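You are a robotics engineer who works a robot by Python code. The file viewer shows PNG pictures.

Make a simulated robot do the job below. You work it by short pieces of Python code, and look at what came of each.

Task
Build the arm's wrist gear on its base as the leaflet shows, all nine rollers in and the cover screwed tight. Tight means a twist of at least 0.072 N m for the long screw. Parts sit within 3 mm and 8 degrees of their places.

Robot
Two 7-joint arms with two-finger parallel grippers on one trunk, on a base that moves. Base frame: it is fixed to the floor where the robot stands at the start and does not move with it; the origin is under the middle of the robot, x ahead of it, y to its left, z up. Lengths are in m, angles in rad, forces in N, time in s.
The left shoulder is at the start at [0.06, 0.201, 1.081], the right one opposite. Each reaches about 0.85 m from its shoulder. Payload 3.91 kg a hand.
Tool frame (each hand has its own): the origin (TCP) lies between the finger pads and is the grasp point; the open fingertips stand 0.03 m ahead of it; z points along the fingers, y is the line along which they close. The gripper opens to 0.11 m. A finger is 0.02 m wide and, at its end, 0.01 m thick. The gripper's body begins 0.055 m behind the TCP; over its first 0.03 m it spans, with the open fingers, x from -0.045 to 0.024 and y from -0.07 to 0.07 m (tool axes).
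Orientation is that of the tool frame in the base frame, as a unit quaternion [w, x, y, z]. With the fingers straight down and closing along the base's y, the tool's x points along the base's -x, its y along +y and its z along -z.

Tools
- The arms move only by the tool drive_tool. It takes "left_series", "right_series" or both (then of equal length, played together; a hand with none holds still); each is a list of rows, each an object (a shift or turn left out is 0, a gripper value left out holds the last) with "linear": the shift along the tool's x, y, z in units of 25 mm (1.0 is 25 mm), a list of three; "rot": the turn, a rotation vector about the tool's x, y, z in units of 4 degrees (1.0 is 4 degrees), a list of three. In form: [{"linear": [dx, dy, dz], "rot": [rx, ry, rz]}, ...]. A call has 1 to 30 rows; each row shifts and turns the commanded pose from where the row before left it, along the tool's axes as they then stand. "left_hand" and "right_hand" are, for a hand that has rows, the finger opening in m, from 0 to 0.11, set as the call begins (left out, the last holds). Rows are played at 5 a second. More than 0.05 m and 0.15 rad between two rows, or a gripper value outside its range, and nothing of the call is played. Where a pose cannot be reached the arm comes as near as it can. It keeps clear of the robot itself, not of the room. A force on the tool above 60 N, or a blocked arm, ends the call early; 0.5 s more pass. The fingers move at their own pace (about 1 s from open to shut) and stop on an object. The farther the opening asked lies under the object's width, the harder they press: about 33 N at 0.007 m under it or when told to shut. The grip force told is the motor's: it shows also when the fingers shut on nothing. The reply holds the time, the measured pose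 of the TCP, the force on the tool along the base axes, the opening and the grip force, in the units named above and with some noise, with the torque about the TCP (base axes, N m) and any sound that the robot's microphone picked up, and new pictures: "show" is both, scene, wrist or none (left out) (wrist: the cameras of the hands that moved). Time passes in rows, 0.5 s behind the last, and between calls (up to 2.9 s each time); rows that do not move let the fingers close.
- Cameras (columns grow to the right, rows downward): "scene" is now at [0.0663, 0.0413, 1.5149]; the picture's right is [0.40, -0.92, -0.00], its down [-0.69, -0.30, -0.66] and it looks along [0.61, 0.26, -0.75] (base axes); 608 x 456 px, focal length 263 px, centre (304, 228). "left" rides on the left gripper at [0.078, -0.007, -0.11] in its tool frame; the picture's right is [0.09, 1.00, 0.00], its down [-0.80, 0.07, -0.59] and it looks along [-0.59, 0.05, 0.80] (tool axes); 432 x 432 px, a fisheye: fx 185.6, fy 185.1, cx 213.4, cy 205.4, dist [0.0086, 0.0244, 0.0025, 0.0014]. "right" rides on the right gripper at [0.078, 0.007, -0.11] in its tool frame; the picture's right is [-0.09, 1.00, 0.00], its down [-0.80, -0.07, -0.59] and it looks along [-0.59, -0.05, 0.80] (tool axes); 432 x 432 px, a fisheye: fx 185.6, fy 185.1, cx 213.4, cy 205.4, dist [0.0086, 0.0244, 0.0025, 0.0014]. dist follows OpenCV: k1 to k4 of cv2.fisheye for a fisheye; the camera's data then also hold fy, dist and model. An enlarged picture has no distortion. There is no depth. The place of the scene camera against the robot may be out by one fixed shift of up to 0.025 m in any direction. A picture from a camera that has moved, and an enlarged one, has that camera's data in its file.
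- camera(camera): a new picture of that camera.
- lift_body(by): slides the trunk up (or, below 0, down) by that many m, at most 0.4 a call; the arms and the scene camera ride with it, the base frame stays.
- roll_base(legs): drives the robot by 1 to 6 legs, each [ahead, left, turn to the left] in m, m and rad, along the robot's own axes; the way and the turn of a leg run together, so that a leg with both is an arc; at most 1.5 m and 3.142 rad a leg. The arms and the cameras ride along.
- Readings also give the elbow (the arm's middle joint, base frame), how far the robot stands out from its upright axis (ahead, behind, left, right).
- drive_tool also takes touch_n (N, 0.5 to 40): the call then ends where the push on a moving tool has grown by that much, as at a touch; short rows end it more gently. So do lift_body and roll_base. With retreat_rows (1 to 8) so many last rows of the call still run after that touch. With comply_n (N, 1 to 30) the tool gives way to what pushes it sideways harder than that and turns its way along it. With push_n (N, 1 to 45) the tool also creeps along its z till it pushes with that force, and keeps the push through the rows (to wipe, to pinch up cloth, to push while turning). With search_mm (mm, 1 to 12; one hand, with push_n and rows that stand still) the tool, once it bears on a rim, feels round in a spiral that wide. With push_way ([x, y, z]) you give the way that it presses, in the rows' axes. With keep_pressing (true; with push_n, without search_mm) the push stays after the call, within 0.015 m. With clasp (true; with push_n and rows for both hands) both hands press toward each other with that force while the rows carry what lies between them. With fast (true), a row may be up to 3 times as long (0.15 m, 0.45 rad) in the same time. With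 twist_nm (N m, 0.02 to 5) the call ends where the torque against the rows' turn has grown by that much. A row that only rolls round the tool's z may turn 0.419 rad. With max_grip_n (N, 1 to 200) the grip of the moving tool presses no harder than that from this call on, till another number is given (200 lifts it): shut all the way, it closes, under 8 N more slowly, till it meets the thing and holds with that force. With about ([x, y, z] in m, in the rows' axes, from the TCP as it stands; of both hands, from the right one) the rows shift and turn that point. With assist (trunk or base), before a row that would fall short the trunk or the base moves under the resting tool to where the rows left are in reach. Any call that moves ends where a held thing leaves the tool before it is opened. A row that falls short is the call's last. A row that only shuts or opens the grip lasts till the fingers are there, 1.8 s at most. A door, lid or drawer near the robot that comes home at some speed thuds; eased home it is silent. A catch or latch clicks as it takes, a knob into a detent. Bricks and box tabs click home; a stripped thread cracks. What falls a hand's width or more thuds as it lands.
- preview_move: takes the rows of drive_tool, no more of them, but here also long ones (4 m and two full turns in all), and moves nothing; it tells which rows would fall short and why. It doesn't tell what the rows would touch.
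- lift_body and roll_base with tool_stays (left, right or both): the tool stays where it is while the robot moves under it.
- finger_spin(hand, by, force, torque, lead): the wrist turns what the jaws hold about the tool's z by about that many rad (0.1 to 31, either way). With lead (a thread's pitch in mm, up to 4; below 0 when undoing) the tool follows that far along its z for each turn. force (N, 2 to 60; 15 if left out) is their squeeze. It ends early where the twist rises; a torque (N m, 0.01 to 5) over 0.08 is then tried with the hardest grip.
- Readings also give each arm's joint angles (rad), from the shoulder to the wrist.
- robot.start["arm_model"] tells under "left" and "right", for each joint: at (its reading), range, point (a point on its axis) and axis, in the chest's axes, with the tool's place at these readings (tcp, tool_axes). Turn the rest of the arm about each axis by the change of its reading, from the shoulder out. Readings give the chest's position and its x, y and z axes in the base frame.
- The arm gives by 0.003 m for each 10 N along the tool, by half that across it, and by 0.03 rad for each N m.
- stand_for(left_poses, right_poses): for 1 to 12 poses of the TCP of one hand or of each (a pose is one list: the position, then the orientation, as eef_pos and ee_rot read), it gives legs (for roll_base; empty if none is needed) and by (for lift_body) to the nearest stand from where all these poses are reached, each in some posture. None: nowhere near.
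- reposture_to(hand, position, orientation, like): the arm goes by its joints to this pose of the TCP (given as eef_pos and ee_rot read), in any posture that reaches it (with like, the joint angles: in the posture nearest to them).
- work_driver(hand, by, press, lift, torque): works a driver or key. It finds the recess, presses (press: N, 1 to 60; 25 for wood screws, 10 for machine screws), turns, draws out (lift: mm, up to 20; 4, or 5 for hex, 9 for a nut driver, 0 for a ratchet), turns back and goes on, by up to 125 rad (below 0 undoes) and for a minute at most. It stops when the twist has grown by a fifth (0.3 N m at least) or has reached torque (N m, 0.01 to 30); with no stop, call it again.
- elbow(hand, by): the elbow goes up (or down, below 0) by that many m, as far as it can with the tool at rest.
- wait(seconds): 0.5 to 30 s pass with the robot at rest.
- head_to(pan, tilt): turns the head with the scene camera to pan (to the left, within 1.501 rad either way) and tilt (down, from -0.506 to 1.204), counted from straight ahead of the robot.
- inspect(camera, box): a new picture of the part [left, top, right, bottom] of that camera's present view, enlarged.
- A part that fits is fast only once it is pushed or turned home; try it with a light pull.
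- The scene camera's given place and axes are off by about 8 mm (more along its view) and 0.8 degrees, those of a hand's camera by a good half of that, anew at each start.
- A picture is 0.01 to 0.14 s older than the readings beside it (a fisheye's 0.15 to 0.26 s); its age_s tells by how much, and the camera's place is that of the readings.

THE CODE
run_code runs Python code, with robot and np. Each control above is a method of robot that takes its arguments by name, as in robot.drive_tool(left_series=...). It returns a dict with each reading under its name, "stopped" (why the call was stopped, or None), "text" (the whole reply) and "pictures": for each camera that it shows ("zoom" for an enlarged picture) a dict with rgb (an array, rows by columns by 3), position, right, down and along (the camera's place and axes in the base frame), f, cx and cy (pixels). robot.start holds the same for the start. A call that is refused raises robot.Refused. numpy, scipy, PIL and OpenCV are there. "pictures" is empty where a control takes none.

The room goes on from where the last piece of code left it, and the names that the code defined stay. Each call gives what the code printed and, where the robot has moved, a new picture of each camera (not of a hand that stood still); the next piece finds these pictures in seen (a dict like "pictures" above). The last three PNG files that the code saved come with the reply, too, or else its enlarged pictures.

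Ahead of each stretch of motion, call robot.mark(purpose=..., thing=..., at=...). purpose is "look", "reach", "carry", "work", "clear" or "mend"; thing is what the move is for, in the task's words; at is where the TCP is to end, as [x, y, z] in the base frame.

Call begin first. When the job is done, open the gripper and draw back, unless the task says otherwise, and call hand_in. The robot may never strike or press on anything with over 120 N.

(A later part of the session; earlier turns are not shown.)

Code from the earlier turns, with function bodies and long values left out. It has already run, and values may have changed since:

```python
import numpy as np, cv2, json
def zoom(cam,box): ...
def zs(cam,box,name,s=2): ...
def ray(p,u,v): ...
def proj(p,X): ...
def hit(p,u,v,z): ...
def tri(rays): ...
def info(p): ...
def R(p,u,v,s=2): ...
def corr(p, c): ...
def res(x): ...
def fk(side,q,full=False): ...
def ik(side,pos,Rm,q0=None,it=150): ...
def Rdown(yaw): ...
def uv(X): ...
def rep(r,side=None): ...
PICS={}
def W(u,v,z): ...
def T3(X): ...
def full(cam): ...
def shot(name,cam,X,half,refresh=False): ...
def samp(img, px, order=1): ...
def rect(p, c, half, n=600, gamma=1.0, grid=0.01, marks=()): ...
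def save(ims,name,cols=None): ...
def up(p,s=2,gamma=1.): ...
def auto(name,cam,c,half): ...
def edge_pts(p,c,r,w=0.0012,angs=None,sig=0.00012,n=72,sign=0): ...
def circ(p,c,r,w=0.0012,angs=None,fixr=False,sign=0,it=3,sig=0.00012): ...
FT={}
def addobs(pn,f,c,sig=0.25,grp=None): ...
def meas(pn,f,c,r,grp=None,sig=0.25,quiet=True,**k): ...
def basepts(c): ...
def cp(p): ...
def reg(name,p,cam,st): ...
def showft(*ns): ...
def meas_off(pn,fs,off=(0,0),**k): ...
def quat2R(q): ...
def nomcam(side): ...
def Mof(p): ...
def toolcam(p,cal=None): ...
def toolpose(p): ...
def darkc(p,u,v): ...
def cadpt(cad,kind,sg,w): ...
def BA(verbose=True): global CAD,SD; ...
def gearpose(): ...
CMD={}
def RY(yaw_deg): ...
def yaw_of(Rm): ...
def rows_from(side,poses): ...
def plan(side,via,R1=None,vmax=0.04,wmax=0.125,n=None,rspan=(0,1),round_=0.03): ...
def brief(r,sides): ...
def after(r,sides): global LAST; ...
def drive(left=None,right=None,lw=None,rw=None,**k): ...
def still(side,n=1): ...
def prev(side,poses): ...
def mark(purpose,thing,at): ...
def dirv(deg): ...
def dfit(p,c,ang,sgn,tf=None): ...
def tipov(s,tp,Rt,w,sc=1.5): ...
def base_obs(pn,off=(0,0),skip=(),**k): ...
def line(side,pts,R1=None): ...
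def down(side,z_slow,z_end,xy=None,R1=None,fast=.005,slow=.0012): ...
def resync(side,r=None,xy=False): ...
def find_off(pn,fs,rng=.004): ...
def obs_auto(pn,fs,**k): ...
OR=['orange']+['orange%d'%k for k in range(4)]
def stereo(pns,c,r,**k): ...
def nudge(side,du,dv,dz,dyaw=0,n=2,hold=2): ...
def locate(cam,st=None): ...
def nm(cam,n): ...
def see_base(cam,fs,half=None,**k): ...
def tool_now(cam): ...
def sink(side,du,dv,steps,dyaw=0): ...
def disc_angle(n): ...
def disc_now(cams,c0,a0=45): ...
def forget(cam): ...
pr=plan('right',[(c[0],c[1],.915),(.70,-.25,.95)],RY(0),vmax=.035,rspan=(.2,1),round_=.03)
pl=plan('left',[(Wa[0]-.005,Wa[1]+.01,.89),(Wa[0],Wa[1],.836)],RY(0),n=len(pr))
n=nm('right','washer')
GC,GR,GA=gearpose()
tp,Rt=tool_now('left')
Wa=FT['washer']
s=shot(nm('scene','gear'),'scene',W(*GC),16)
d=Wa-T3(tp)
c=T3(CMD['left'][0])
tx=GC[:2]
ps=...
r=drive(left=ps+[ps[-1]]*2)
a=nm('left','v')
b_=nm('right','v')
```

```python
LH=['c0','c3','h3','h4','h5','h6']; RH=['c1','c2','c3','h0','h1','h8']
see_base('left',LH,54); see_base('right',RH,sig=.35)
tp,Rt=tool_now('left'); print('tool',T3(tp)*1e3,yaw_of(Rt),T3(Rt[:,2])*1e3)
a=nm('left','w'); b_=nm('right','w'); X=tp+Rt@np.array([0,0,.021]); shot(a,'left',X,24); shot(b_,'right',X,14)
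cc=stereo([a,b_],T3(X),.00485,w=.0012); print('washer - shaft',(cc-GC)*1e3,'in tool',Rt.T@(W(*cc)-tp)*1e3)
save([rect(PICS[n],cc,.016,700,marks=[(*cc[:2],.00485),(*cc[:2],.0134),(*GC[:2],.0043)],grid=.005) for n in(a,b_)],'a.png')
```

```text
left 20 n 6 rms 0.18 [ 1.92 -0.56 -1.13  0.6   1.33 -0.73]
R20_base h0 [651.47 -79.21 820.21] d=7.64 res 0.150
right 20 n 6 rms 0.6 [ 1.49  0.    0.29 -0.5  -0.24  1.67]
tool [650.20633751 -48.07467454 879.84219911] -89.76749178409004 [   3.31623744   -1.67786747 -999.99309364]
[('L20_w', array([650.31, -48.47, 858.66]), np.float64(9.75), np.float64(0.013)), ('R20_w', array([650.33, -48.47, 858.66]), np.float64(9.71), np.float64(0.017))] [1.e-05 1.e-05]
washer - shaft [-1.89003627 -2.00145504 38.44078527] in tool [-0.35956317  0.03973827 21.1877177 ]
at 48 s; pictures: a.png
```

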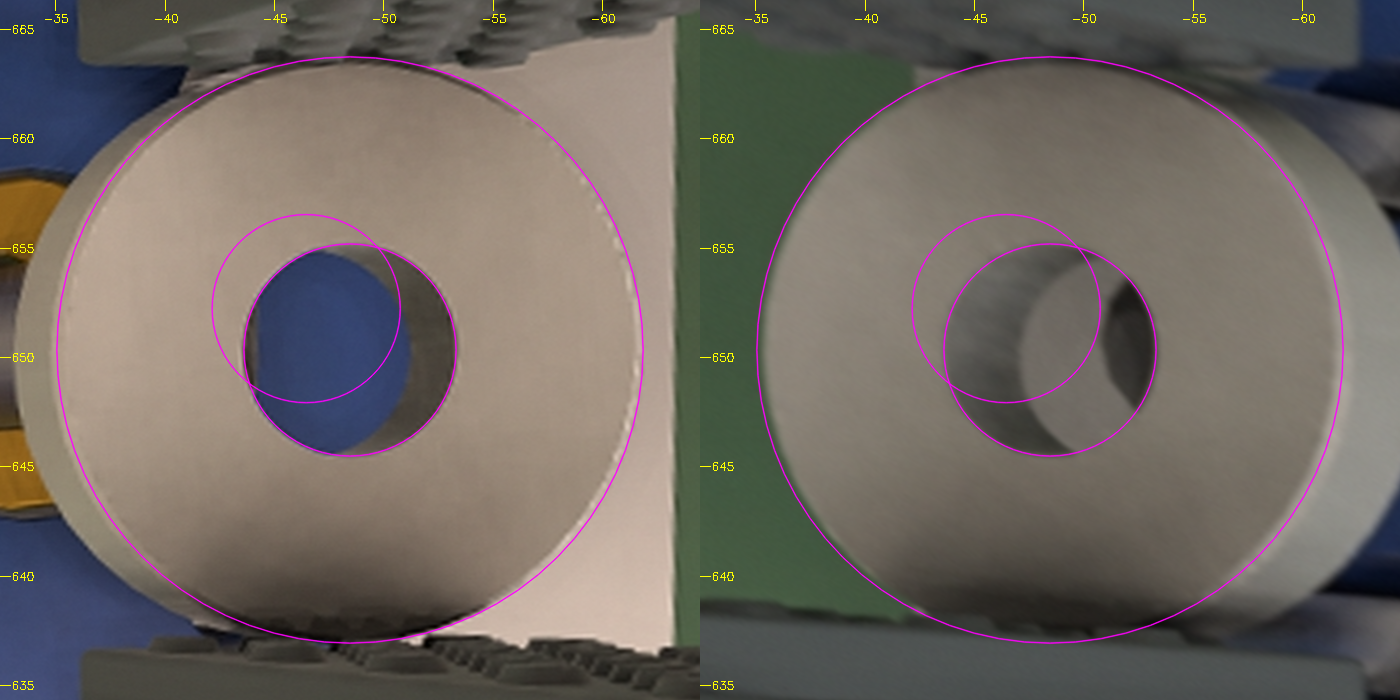

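```python
RH=['c1','c2','c3','h1','h8']
r=drive(left=nudge('left',.0019,.0022,-.0034))
def ring_now(side,Y,rad,w=.001,halfs=(24,14),fs=None):
    other='right' if side=='left' else 'left'
    see_base('left',LH,54); see_base('right',RH,sig=.35)
    tp,Rt=tool_now(side); a=nm(side,'w'); b_=nm(other,'w'); X=tp+Rt@np.array(Y); shot(a,side,X,halfs[0]); shot(b_,other,X,halfs[1])
    cc=stereo([a,b_],T3(X),rad,w=w); print('tool',(T3(tp)*1e3).round(2),round(yaw_of(Rt),2),'part - shaft',((cc-GC)*1e3).round(2),'in tool',(Rt.T@(W(*cc)-tp)*1e3).round(2))
    return cc,a,b_
cc,a,b_=ring_now('left',[-.00036,0,.0212],.00485)
```

```text
t=48.6 stopped=None
 left pos [652.7 -45.  875.4] (vs cmd [-1.4 -0.8  1.3]) yaw -89.70 tilt [4.4 0.7] F(uvz) [-0.1 -1.   0.3] Tq [-0.05  0.02 -0.01] w 0.0260 gf 12.6 q [-0.29  0.84  0.24  1.94 -0.8   0.71 -0.4 ]
 left joints allow a turn about the tool's z of: [2.793, -5.061]
left 21 n 6 rms 0.11 [ 1.   -1.16 -0.9   0.87  0.53  0.13]
right 21 n 5 rms 0.43 [ 1.45  0.01  0.28 -0.34 -0.09  1.57]
[('L21_w', array([652.4 , -45.6 , 855.19]), np.float64(9.76), np.float64(0.011)), ('R21_w', array([652.36, -45.6 , 855.19]), np.float64(9.71), np.float64(0.019))] [2.e-05 2.e-05]
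tool [652.31 -45.16 876.45] -89.79 part - shaft [ 0.17  0.87 34.98] in tool [-4.100e-01  1.000e-02  2.126e+01]
at 49 s; pictures: scene, left, 216_zoom.png, 217_zoom.png, 218_zoom.png
```

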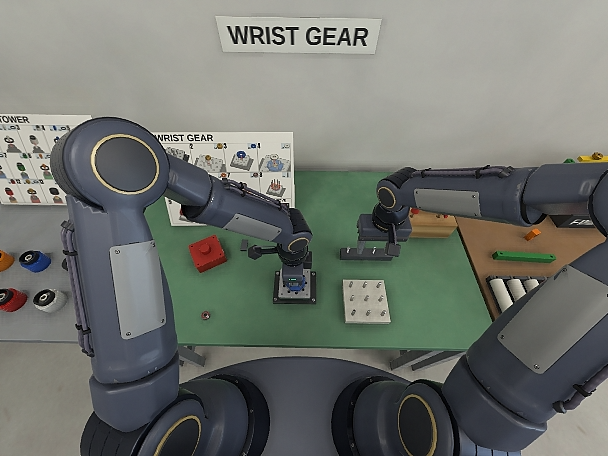

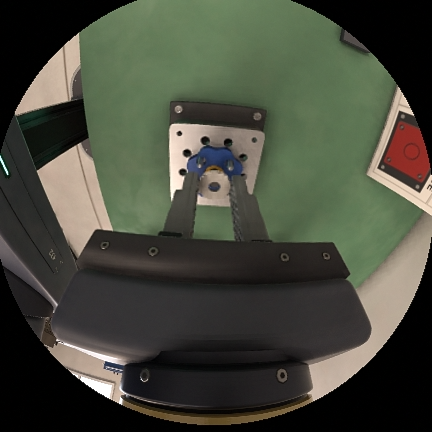

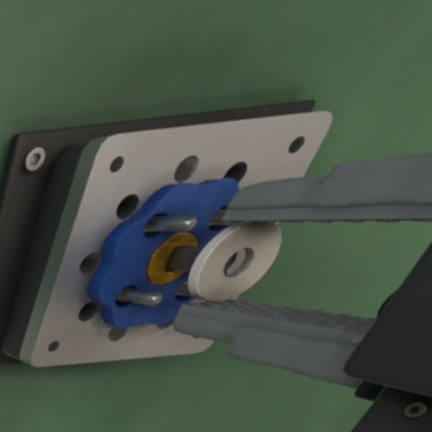

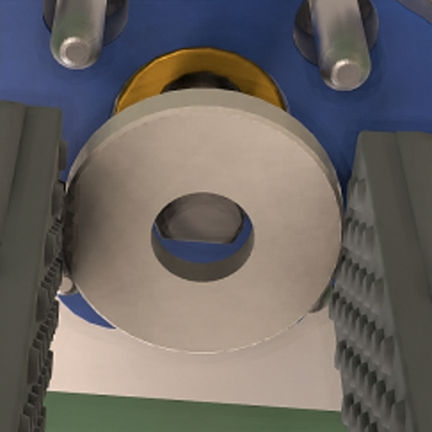

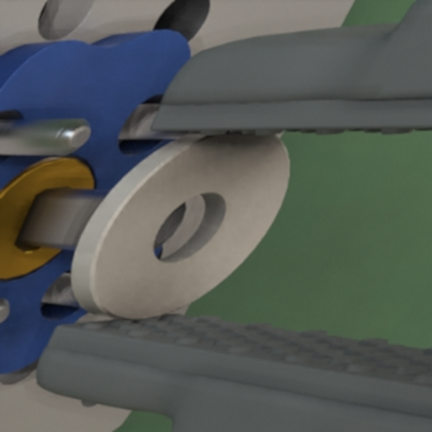

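```python
r=drive(left=sink('left',-.00015,-.00075,[(.01,1),(.01,1),(4,1.),(4.6,1.6)]),touch_n=2.5)
if r['stopped']: resync('left')
cc,a,b_=ring_now('left',[-.00036,0,.0212],.00485)
save([up(PICS[a]),up(PICS[b_])],'a.png')
```

```text
t=50.8 stopped=None
 left pos [650.4 -46.2 867.3] (vs cmd [-3.5 -1.2  1.8]) yaw -89.70 tilt [4.4 0.7] F(uvz) [-1.2  0.1 -0.2] Tq [-0.02  0.02  0.  ] w 0.0260 gf 12.6 q [-0.3   0.86  0.22  1.94 -0.82  0.69 -0.39]
 left joints allow a turn about the tool's z of: [2.793, -5.061]
left 22 n 6 rms 0.18 [ 0.97 -0.21 -1.92  0.42  0.78 -0.91]
right 22 n 5 rms 0.43 [ 1.47  0.    0.25 -0.36  0.08  1.55]
[('L22_w', array([652.02, -46.82, 847.67]), np.float64(9.8), np.float64(0.044)), ('R22_w', array([651.95, -46.81, 847.67]), np.float64(9.81), np.float64(0.061))] [3.e-05 3.e-05]
tool [651.85 -46.51 868.8 ] -89.78 part - shaft [-0.22 -0.34 27.46] in tool [-0.29  0.04 21.13]
at 51 s; pictures: scene, left, a.png
```

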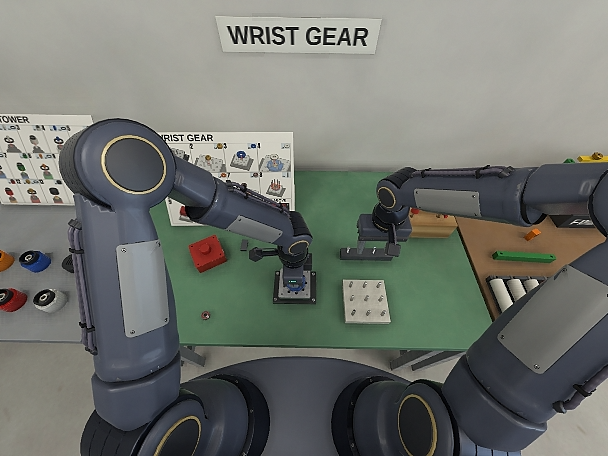

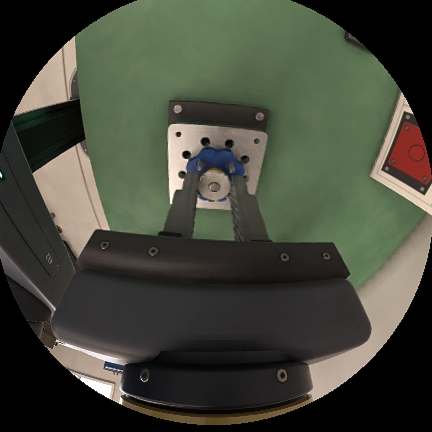

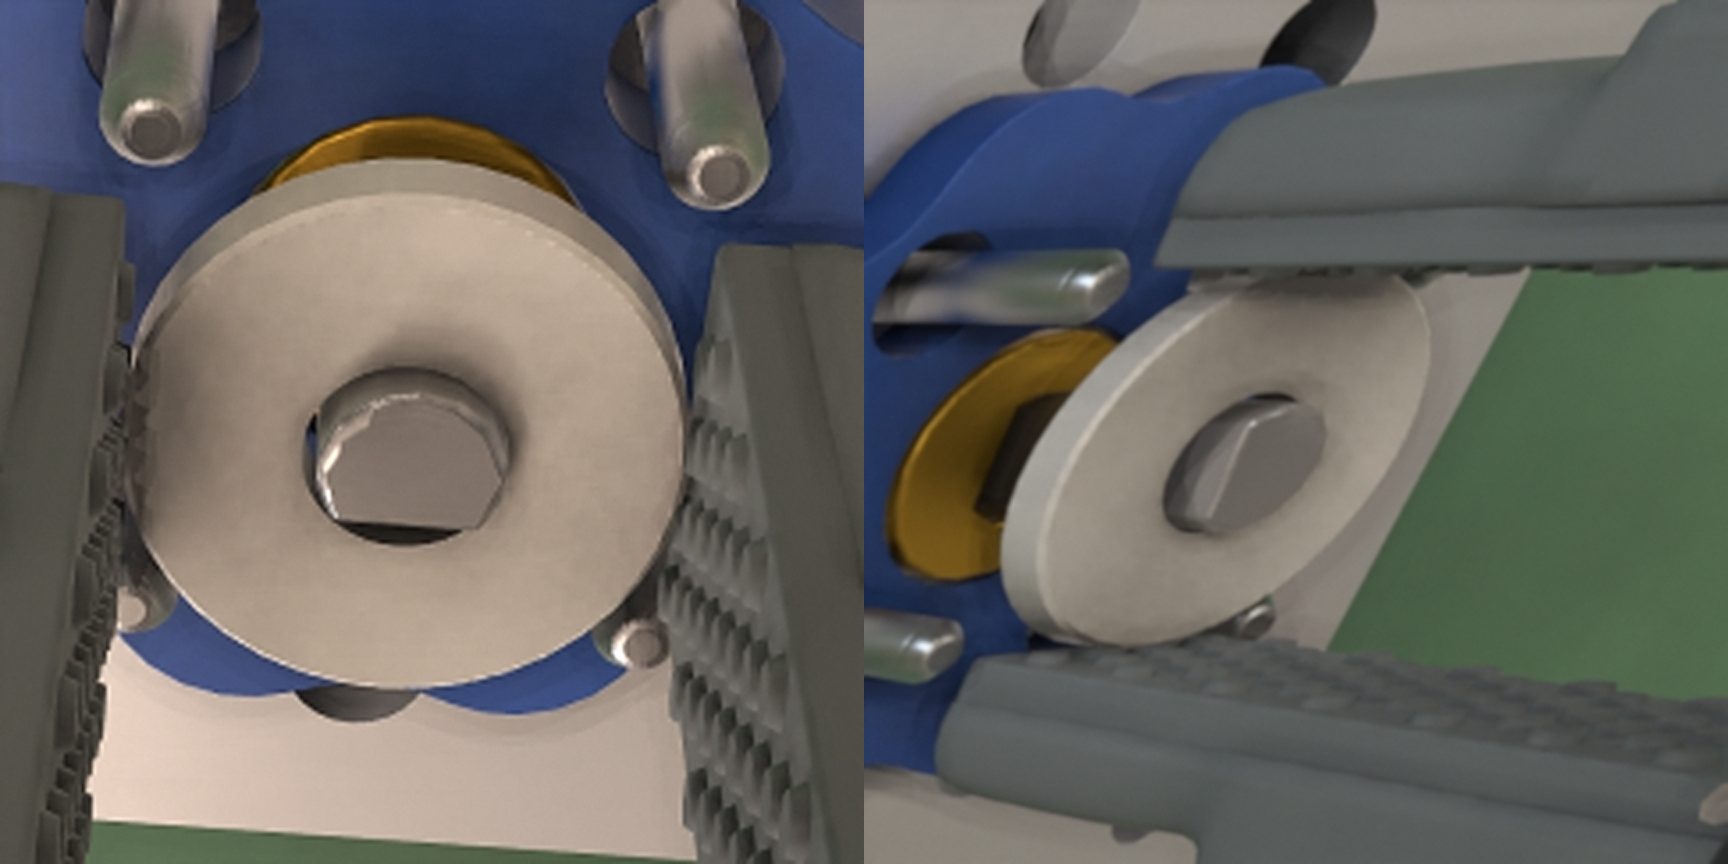

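```python
c=T3(CMD['left'][0]); K=FT['black']
for n in('L1_black','S1_black'): print(dfit(PICS[n],K,169.5,-1))
mark('clear','white washer',(c[0],c[1],.90))
r=drive(left=still('left',1),lw=0.033)
mark('reach','black cam',(K[0],K[1],.8125))
ps=plan('left',[(c[0],c[1],.90),(K[0],K[1]-.02,.89),(K[0]+.001,K[1],.826)],RY(-100.5),vmax=.04,rspan=(.1,.8),round_=.035); prev('left',ps)
r=drive(left=ps+[ps[-1]]*2)
n=nm('left','black'); auto(n,'left',K,.018)
n2=nm('left','orange'); auto(n2,'left',FT['orange'],.034); obs_auto(n2,OR,sig=.4); obs_auto(n,['black'],w=.0006,sig=1.); locate('left')
tp,Rt=tool_now('left'); print('tool',T3(tp)*1e3,yaw_of(Rt),T3(Rt[:,2])*1e3,'in tool',Rt.T@(W(*K)-tp)*1e3); print(dfit(PICS[n],K,169.5,-1))
s=shot(nm('right','gear'),'right',W(*GC)+[0,0,.01],24)
save([rect(PICS[n],K,.014,700,gamma=.5,marks=[(*K[:2],.0093)],grid=.005),up(s,1.6)],'a.png')
```

```text
(np.float64(167.12860542424457), np.float64(0.0029917636231194078))
(np.float64(160.91466606629794), np.float64(0.0031841536869482378))
t=51.7 stopped=None
 left pos [650.8 -45.9 867.1] (vs cmd [-3.2 -0.9  1.6]) yaw -89.70 tilt [4.4 0.7] F(uvz) [ 0.6 -0.5 -0.2] Tq [ 0.02 -0.02 -0.02] w 0.0333 gf 0.0 q [-0.3   0.86  0.22  1.94 -0.82  0.69 -0.39]
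 left joints allow a turn about the tool's z of: [2.793, -5.061]
16 every row is in reach
t=56.1 stopped=None
 left pos [740.5 404.5 828.2] (vs cmd [-2.5 -1.5  2.2]) yaw -100.32 tilt [ 3.7 -2.5] F(uvz) [0.8 0.  0.1] Tq [-0.01 -0.02  0.01] w 0.0333 gf 0.1 q [ 0.74  0.82  0.26  1.41 -0.66  0.84 -1.91]
 left joints allow a turn about the tool's z of: [1.222, -5.934]
left 24 n 6 rms 0.12 [-0.54 -0.93 -0.1   0.79  0.11 -1.18]
tool [740.22733821 403.94445052 828.64157182] -100.29753579773157 [ 8.52094036e-01 -2.83339899e+00 -9.99995623e+02] in tool [ 2.48894206  1.28654874 36.52937402]
(np.float64(167.29613651203783), np.float64(0.0030496870274877965))
at 56 s; pictures: scene, left, a.png
```

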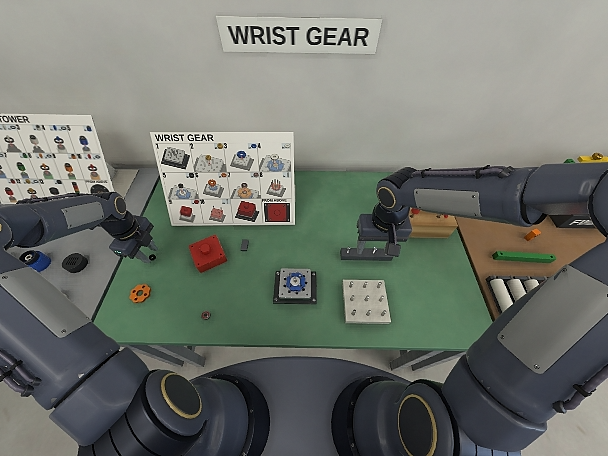

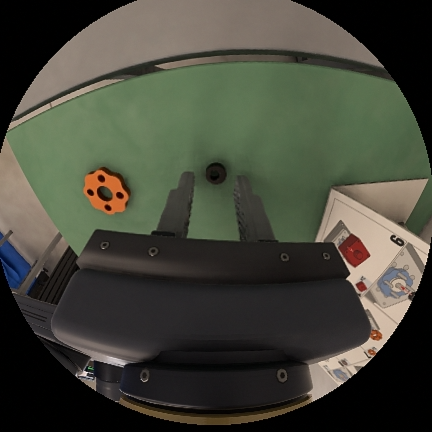

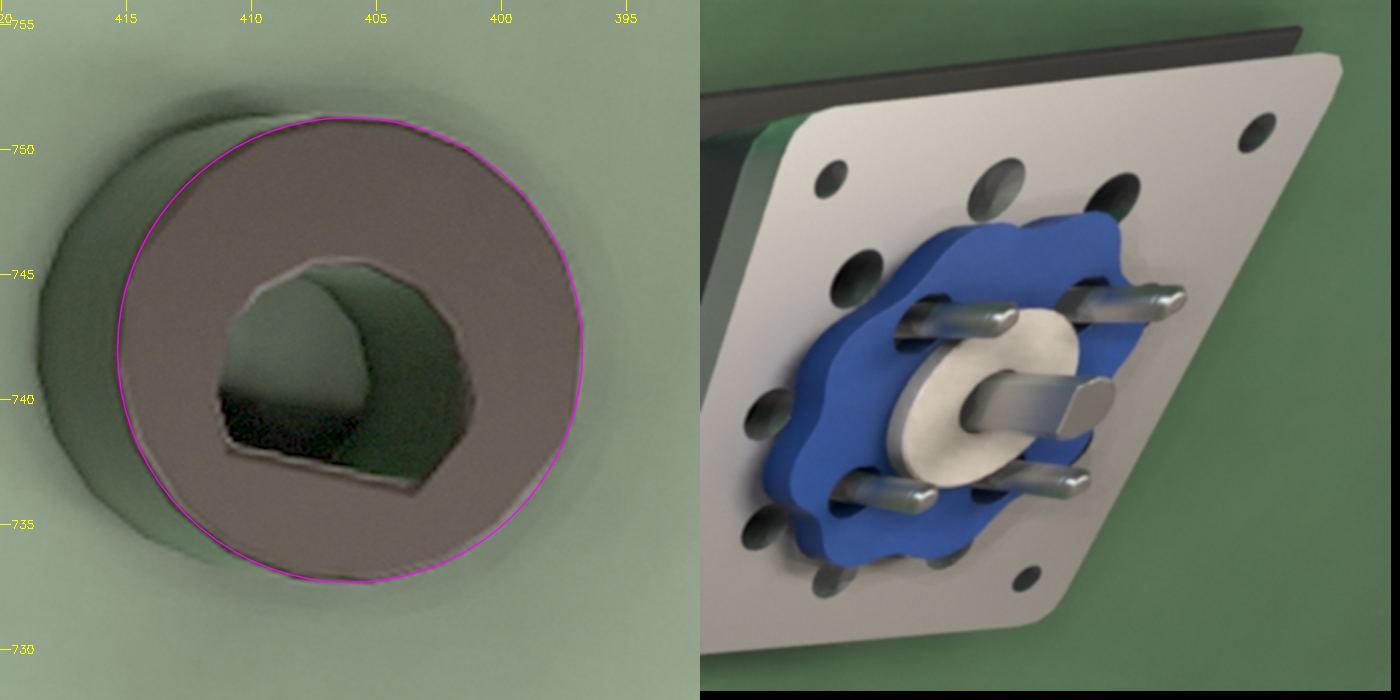

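```python
c=T3(CMD['left'][0]); d=K-T3(tp)
ps=plan('left',[(c[0]+d[0],c[1]+d[1],c[2]+d[2]+.0203)],RY(-102.9),vmax=.006)
r=drive(left=ps)
r=drive(left=still('left',1),lw=0.0,max_grip_n=15)
n2=nm('left','orange'); auto(n2,'left',FT['orange'],.034); obs_auto(n2,OR,sig=.4); locate('left')
tp,Rt=tool_now('left'); n=nm('left','black'); auto(n,'left',K,.016)
kc,rr,e=circ(PICS[n],K,.0093,w=.0012); YK=Rt.T@(W(*kc)-tp); print('tool',T3(tp)*1e3,yaw_of(Rt),'cam',kc*1e3,rr,e,'in tool',YK*1e3); ak=dfit(PICS[n],kc,167.3,-1); print(ak)
save([rect(PICS[n],kc,.014,700,gamma=.5,marks=[(*kc[:2],.0093),(*(kc+.0016*dirv(ak[0]))[:2],.00485)],grid=.005)],'a.png')
```

```text
t=57.3 stopped=None
 left pos [743.4 407.2 810.9] (vs cmd [-1.3 -1.   1.1]) yaw -102.52 tilt [ 0.2 -4.5] F(uvz) [-0.1 -0.1 -0.9] Tq [-0.02  0.02 -0.04] w 0.0333 gf 0.1 q [ 0.74  0.86  0.26  1.38 -0.67  0.83 -1.95]
 left joints allow a turn about the tool's z of: [1.222, -5.934]
t=58.7 stopped=None
 left pos [743.  407.7 812. ] (vs cmd [-1.7 -0.5  2.2]) yaw -103.00 tilt [ 1.9 -3.5] F(uvz) [ 0.4 -0.  -0.2] Tq [-0.    0.02  0.01] w 0.0181 gf 12.6 q [ 0.74  0.86  0.26  1.38 -0.68  0.83 -1.95]
 left joints allow a turn about the tool's z of: [1.222, -5.934]
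left 26 n 5 rms 0.29 [-0.39 -1.67 -0.77  1.68  0.18 -0.91]
tool [743.45991423 407.04994515 812.57377359] -103.14564734578909 cam [743.21566375 405.61150079 792.10752848] 0.009294281064956497 0.08128742157707727 in tool [-1.4489975   0.03505756 20.46692812]
(np.float64(166.55158889729574), np.float64(0.0033959175911034423))
at 59 s; pictures: scene, left, a.png
```

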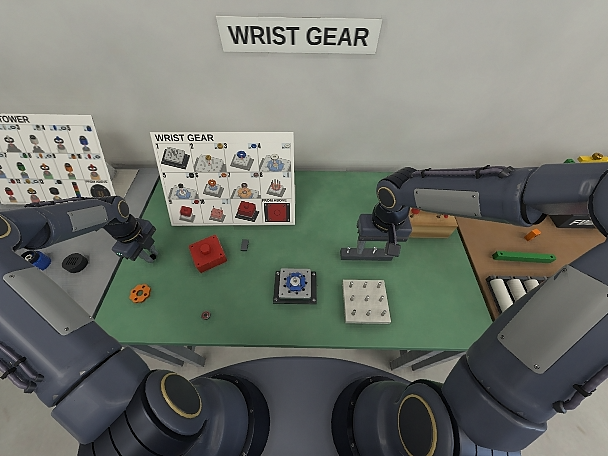

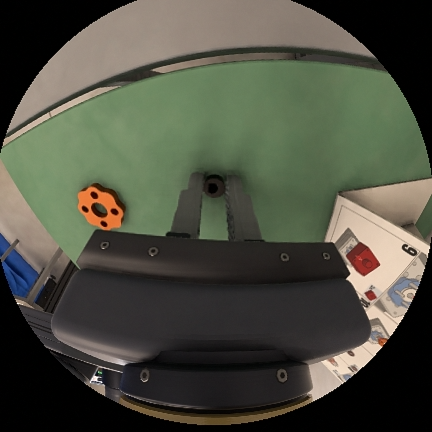

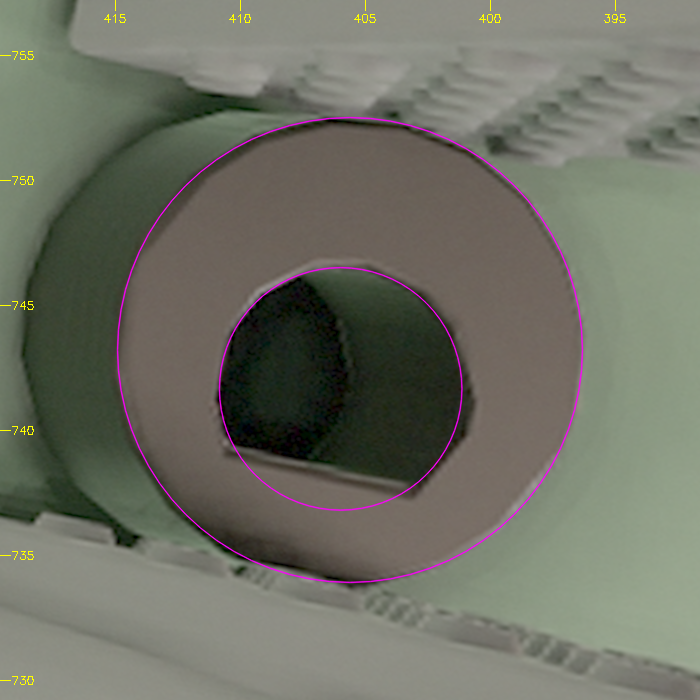

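```python
c=T3(CMD['left'][0]); tx=GC[:2]+[-.00145,.0015]-np.array([-.0015,-.0007])
mark('carry','black cam',(tx[0],tx[1],.868))
ps=plan('left',[(c[0],c[1],.885),(tx[0]+.005,tx[1]+.03,.90),(tx[0],tx[1],.90),(tx[0],tx[1],.879)],RY(0),vmax=.04,rspan=(.06,.92),round_=.035); prev('left',ps)
r=drive(left=ps+[ps[-1]]*2)
a=nm('left','v'); b_=nm('right','v'); shot(a,'left',W(*GC)+[0,0,.012],52); shot(b_,'right',W(*GC)+[0,0,.028],14)
save([up(PICS[a],2,.8),up(PICS[b_],2,.8)],'a.png')
```

```text
20 every row is in reach
t=63.8 stopped=None
 left pos [652.4 -43.4 880.4] (vs cmd [0.1 0.8 1.4]) yaw 0.04 tilt [-0.3 -2. ] F(uvz) [ 0.3  0.2 -0.6] Tq [0.01 0.03 0.04] w 0.0181 gf 12.6 q [-0.56  0.82 -0.09  1.94 -0.44  0.6   0.87]
 left joints allow a turn about the tool's z of: [4.363, -3.491]
at 64 s; pictures: scene, left, a.png
```

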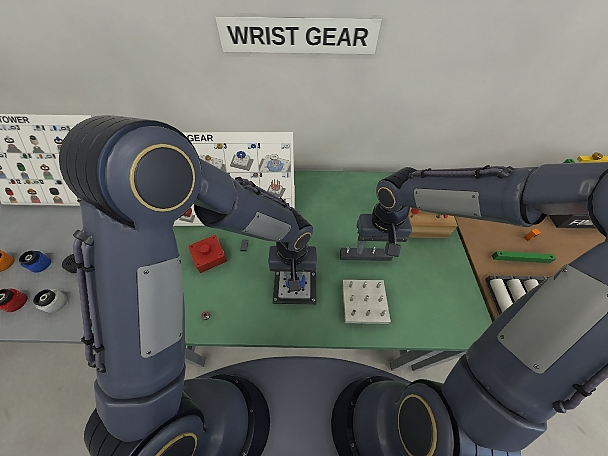

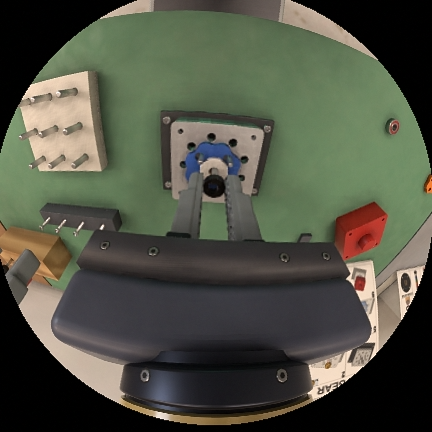

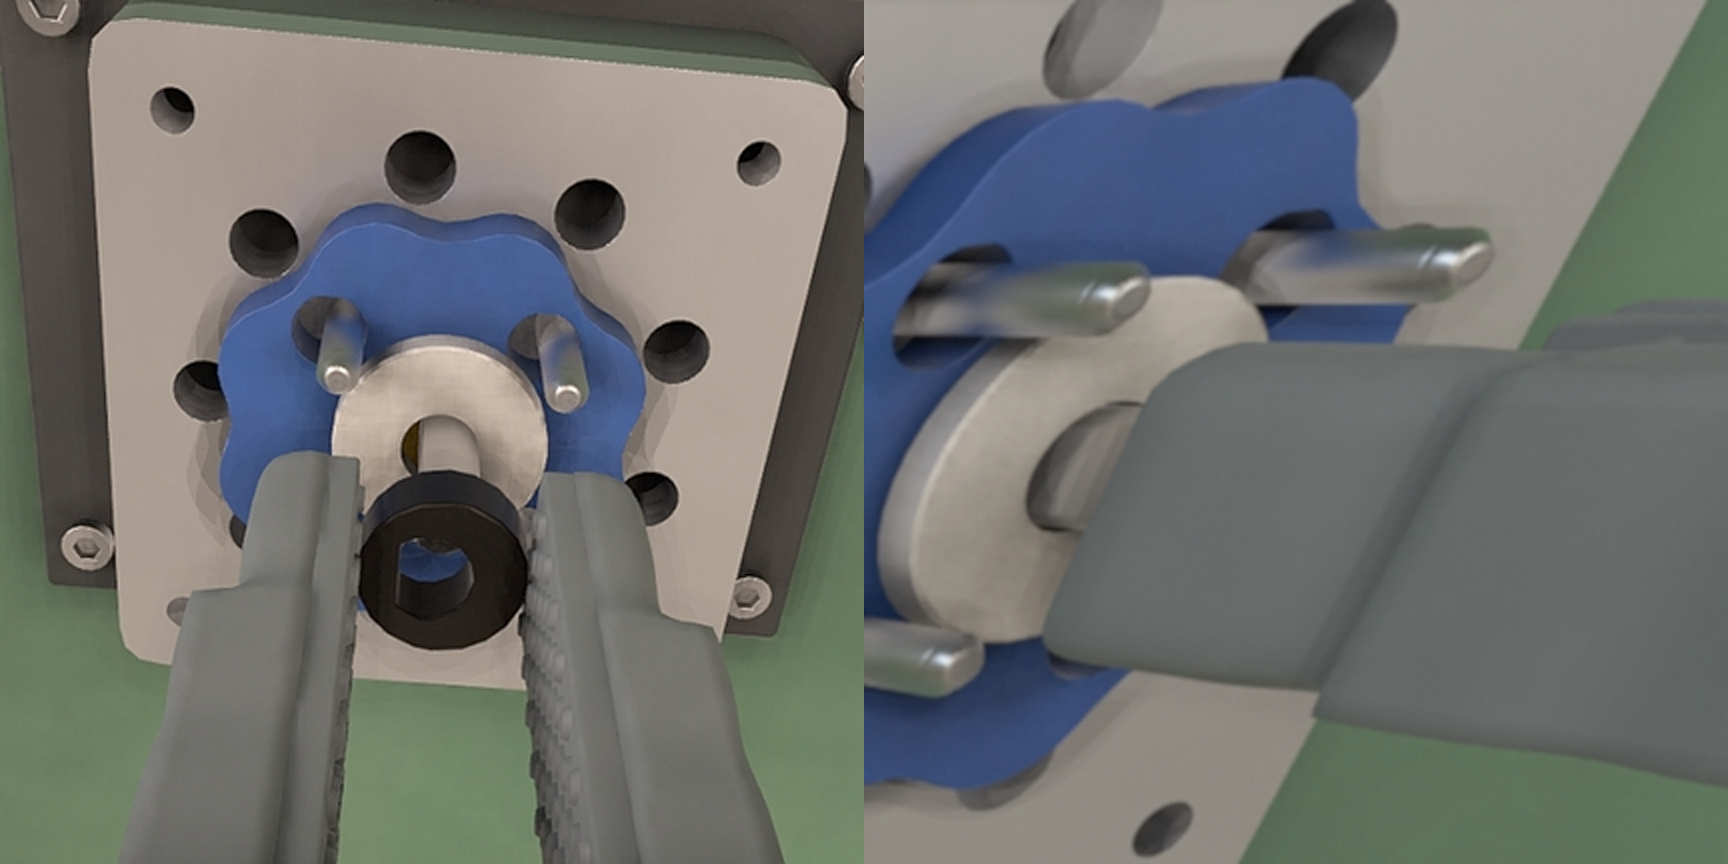

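```python
def black_now():
    see_base('left',['c2','c3','h5','h6','h7','h8'],56)
    tp,Rt=tool_now('left'); X=tp+Rt@YK; a=nm('left','w'); shot(a,'left',X,20); c0=T3(X)
    kc,rr,e=circ(PICS[a],c0,.0093,w=.0008); ak=dfit(PICS[a],kc,-90,-1); b=kc+.00155*dirv(-90)
    print('tool',(T3(tp)*1e3).round(2),round(yaw_of(Rt),2),'pred',(c0*1e3).round(2),'seen',(kc*1e3).round(2),rr,e,ak,'bore - shaft',((b-GC)*1e3).round(2))
    save([rect(PICS[a],kc,.014,700,gamma=.5,marks=[(*kc[:2],.0093),(*b[:2],.00485),(*GC[:2],.0043)],grid=.005),up(PICS[a],1.6,.6)],'a.png')
black_now()
```

```text
left 27 n 6 rms 0.14 [-1.62  0.81 -0.67 -0.51 -0.88 -0.77]
tool [652.   -46.34 881.42] 0.04 pred [653.46 -46.36 860.95] seen [653.32 -46.45 860.95] 0.00939640481436879 0.05690824511818144 (np.float64(-87.16511745067493), np.float64(0.003190689719400345)) bore - shaft [ 1.12 -1.53 40.74]
at 64 s; pictures: a.png
```

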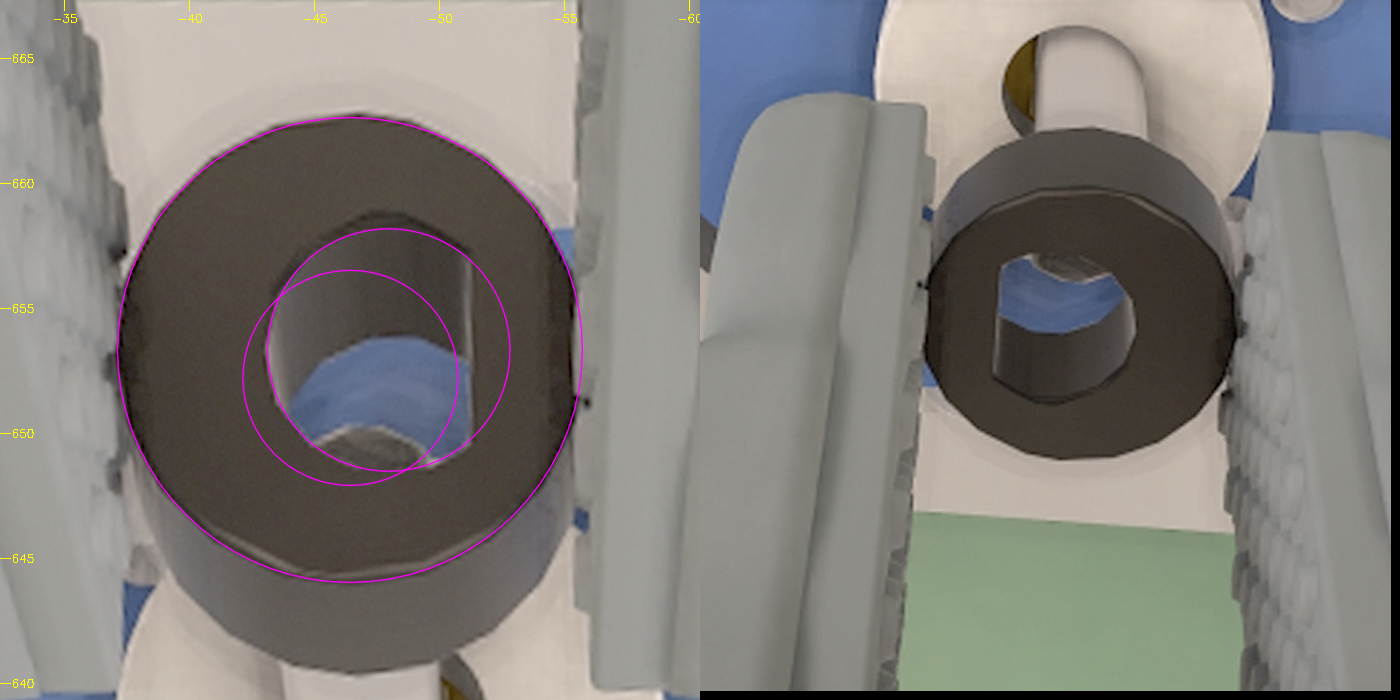

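```python
r=drive(left=nudge('left',-.0012,.0014,-.0026))
black_now()
```

```text
t=64.7 stopped=None
 left pos [650.3 -43.6 877. ] (vs cmd [-0.7 -0.7  0.6]) yaw 0.04 tilt [-0.3 -2. ] F(uvz) [ 0.9  0.2 -0.3] Tq [ 0.    0.01 -0.02] w 0.0181 gf 12.3 q [-0.56  0.82 -0.1   1.95 -0.44  0.59  0.87]
 left joints allow a turn about the tool's z of: [4.363, -3.491]
left 28 n 6 rms 0.22 [ 0.41  0.33 -0.81  0.12  0.74 -1.85]
tool [650.28 -43.99 878.61] 0.05 pred [651.74 -43.96 858.14] seen [651.63 -44.04 858.14] 0.009378869150312963 0.059936614841816366 (np.float64(-87.89770684600217), np.float64(0.003058853763153691)) bore - shaft [-0.58  0.88 37.93]
at 65 s; pictures: scene, a.png
```

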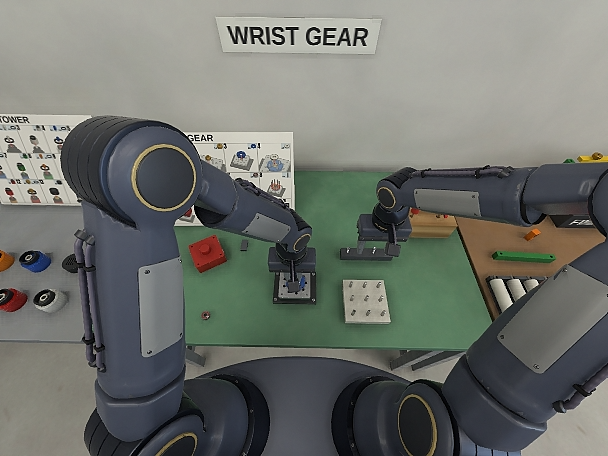

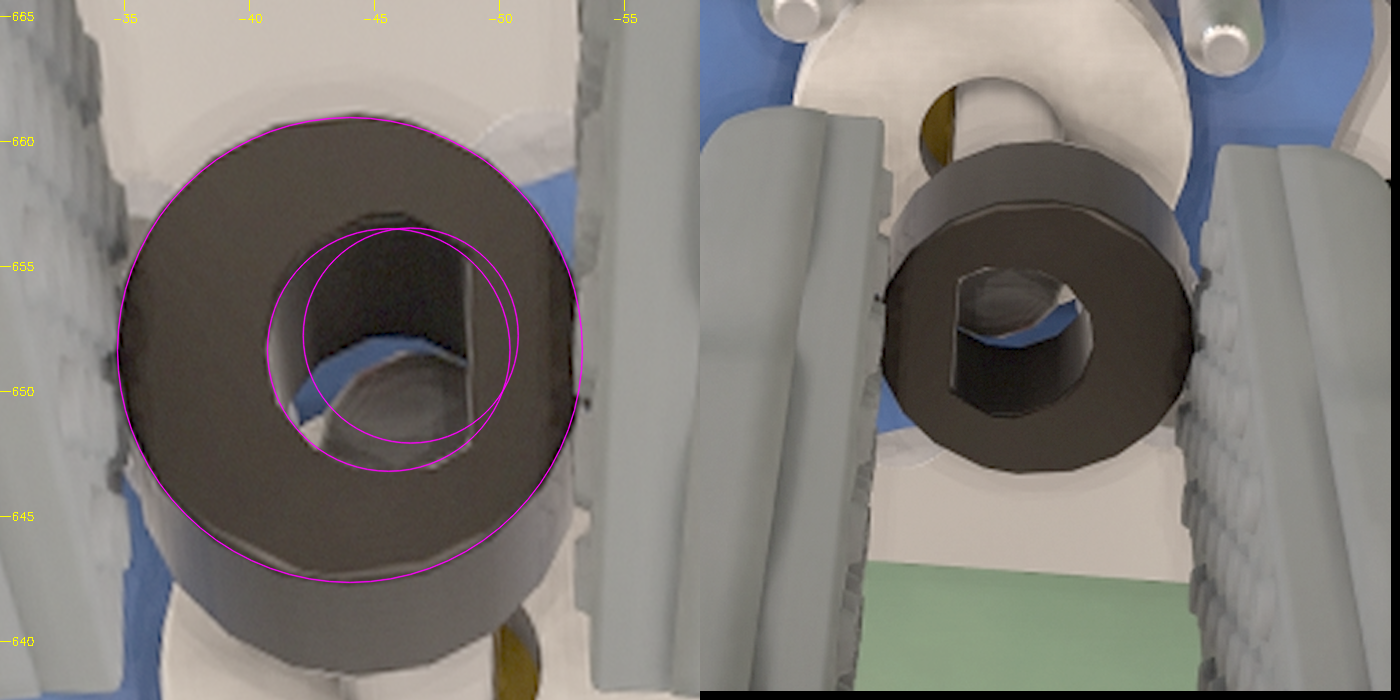

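```python
r=drive(left=sink('left',.0002,-.00045,[(.01,1),(.01,1),(4,1.),(6.4,1.6)]),touch_n=2.5)
if r['stopped']: resync('left')
black_now()
```

```text
t=67.5 stopped=stopped in row 10 (left hand): the force on the tool changed by as much as was asked; the commanded pose now lies on the row's line, as far along as the tool got
 left pos [650.3 -44.5 867.4] (vs cmd [-0.9 -1.2  1.4]) yaw 0.04 tilt [-0.3 -2. ] F(uvz) [-0.3 -0.5 -0.2] Tq [-0.02 -0.02 -0.01] w 0.0181 gf 12.8 q [-0.56  0.84 -0.1   1.94 -0.44  0.56  0.87]
 left joints allow a turn about the tool's z of: [4.538, -3.491]
 stopped in row 10 (left hand): the force on the tool changed by as much as was asked; the commanded pose now lies on the row's line, as far along as the tool got
left 29 n 6 rms 0.14 [ 1.08 -0.01  0.41 -0.03  1.16 -0.7 ]
tool [650.72 -44.59 869.24] 0.03 pred [652.2  -44.62 848.77] seen [652.06 -44.71 848.77] 0.009372439600720673 0.053848583637947436 (np.float64(-82.11850688198317), np.float64(0.0029533511883075123)) bore - shaft [-0.15  0.21 28.56]
at 68 s; pictures: scene, left, a.png
```

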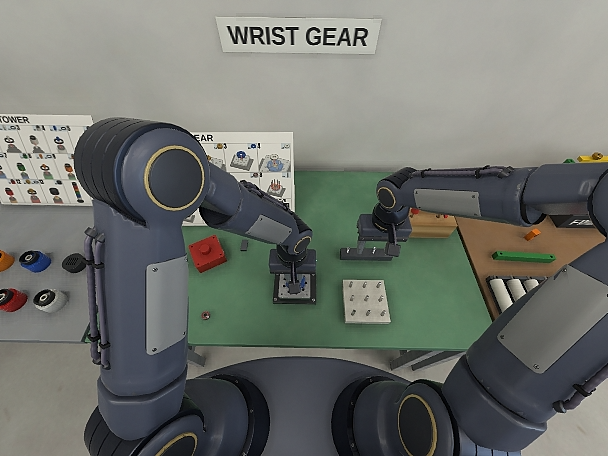

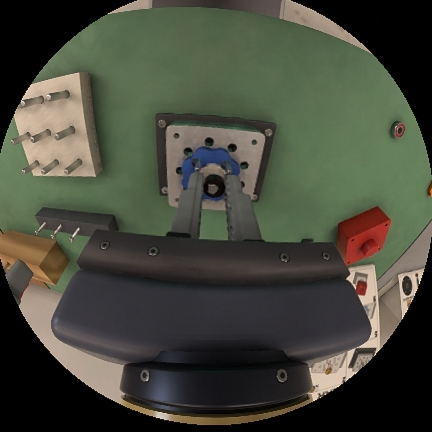

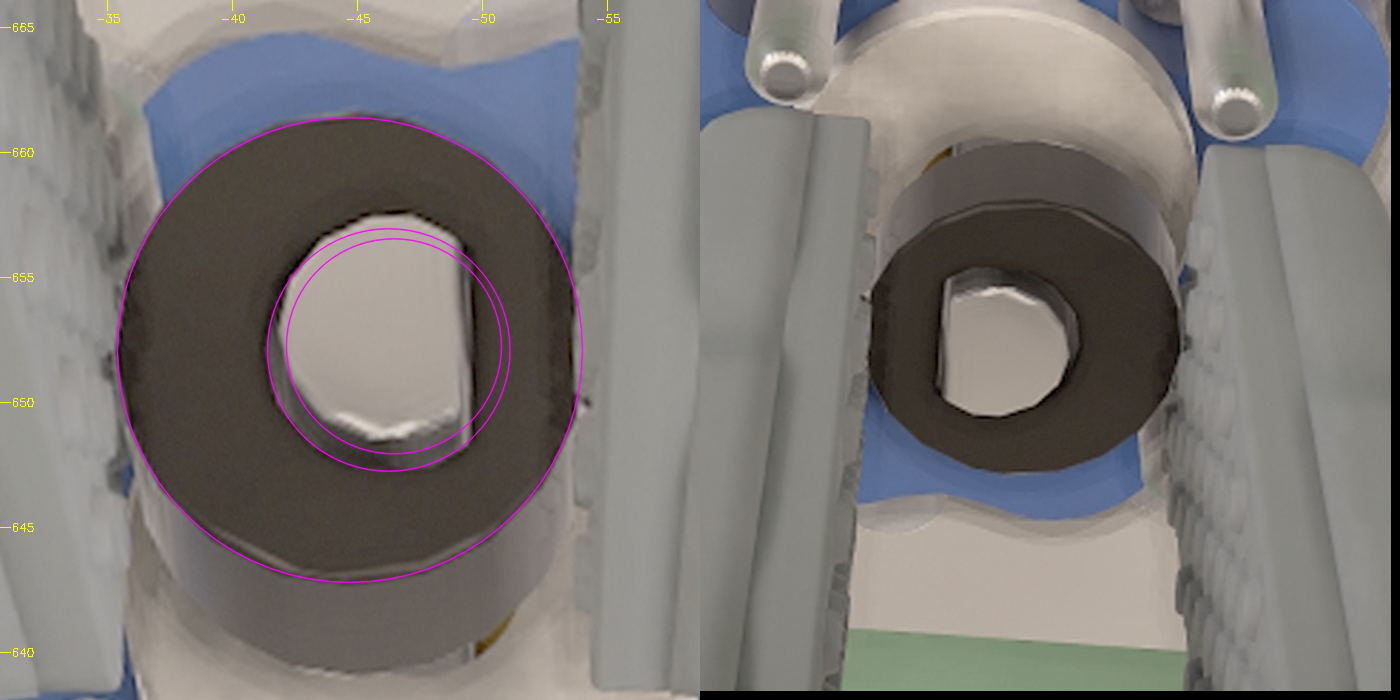

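```python
c=T3(CMD['left'][0]); O=FT['orange']; yo=disc_angle('orange')[0]+22.5-45; print(yo)
mark('clear','black cam',(c[0],c[1],.90))
r=drive(left=still('left',1),lw=0.025)
mark('reach','orange disc',(O[0],O[1],.8125))
ps=plan('left',[(c[0],c[1],.90),(O[0],O[1]-.02,.88),(O[0]+.001,O[1]+.001,.826)],RY(yo),vmax=.04,rspan=(.1,.8),round_=.035); prev('left',ps)
r=drive(left=ps[:2])
r=drive(left=ps[2:]+[ps[-1]]*2,lw=.068)
n2=nm('left','orange'); auto(n2,'left',O,.034); obs_auto(n2,OR); locate('left')
tp,Rt=tool_now('left'); print('tool',T3(tp)*1e3,yaw_of(Rt),T3(Rt[:,2])*1e3,'in tool',Rt.T@(W(*O)-tp)*1e3)
see_base('right',RH,sig=.35); see_base('scene',['c0','c1','c2','c3','h5','h6','h7','h8'],20)
s=shot(nm('right','gear'),'right',W(*GC)+[0,0,.015],18); s2=shot(nm('scene','gear'),'scene',W(*GC)+[0,0,.015],12)
ck=stereo([nm('right','gear'),nm('scene','gear')],GC+[0,.0016,.019],.0093,w=.0009); print('black seated',(ck-GC)*1e3)
save([rect(p,ck,.025,700,gamma=.7,marks=[(*ck[:2],.0093)],grid=.005) for p in(s,s2)],'a.png')
```

```text
-35.445699083782515
t=68.3 stopped=None
 left pos [648.5 -44.8 869.1] (vs cmd [-2.8 -1.5  1.7]) yaw 0.04 tilt [-2.3 -1.6] F(uvz) [-0.6 -0.2  1.6] Tq [-0.01  0.03  0.01] w 0.0251 gf 0.1 q [-0.56  0.84 -0.1   1.95 -0.44  0.56  0.88]
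 left joints allow a turn about the tool's z of: [4.538, -3.491]
16 every row is in reach
t=69.1 stopped=None
 left pos [650.2 -37.4 897.9] (vs cmd [-0.6 -0.3  0.6]) yaw 0.04 tilt [-2.3 -1.6] F(uvz) [ 1.1 -0.2  0.1] Tq [ 0.05 -0.02 -0.01] w 0.0251 gf 0.0 q [-0.55  0.76 -0.09  1.96 -0.42  0.64  0.84]
 left joints allow a turn about the tool's z of: [4.363, -3.491]
t=73.0 stopped=None
 left pos [623.6 400.3 828.5] (vs cmd [-1.6 -0.4  2.5]) yaw -35.17 tilt [3.6 2.6] F(uvz) [0.3 0.4 0. ] Tq [-0.04  0.   -0.01] w 0.0680 gf 0.1 q [ 0.71  0.6  -0.02  1.82 -0.49  0.54 -0.95]
 left joints allow a turn about the tool's z of: [2.443, -5.236]
left 32 n 5 rms 0.21 [ 0.85 -0.33 -0.27  0.3   1.43 -1.95]
tool [623.69506339 399.7120094  827.83507488] -35.24893512569554 [   1.96693389    3.15554736 -999.99308682] in tool [-0.53259195  0.16519021 35.48444618]
right 32 n 5 rms 0.35 [-1.16 -1.24  0.81  0.95 -1.41 -0.1 ]
scene 32 n 8 rms 0.25 [-0.09 -0.08  0.6  -0.11  0.05 -0.21]
[('R32_gear', array([652.26, -44.91, 839.81]), np.float64(18.69), np.float64(0.087)), ('S32_gear', array([652.31, -44.89, 839.81]), np.float64(18.67), np.float64(0.069))] [3.e-05 3.e-05]
black seated [ 0.0728054   1.57127213 19.60014531]
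at 73 s; pictures: scene, left, a.png
```

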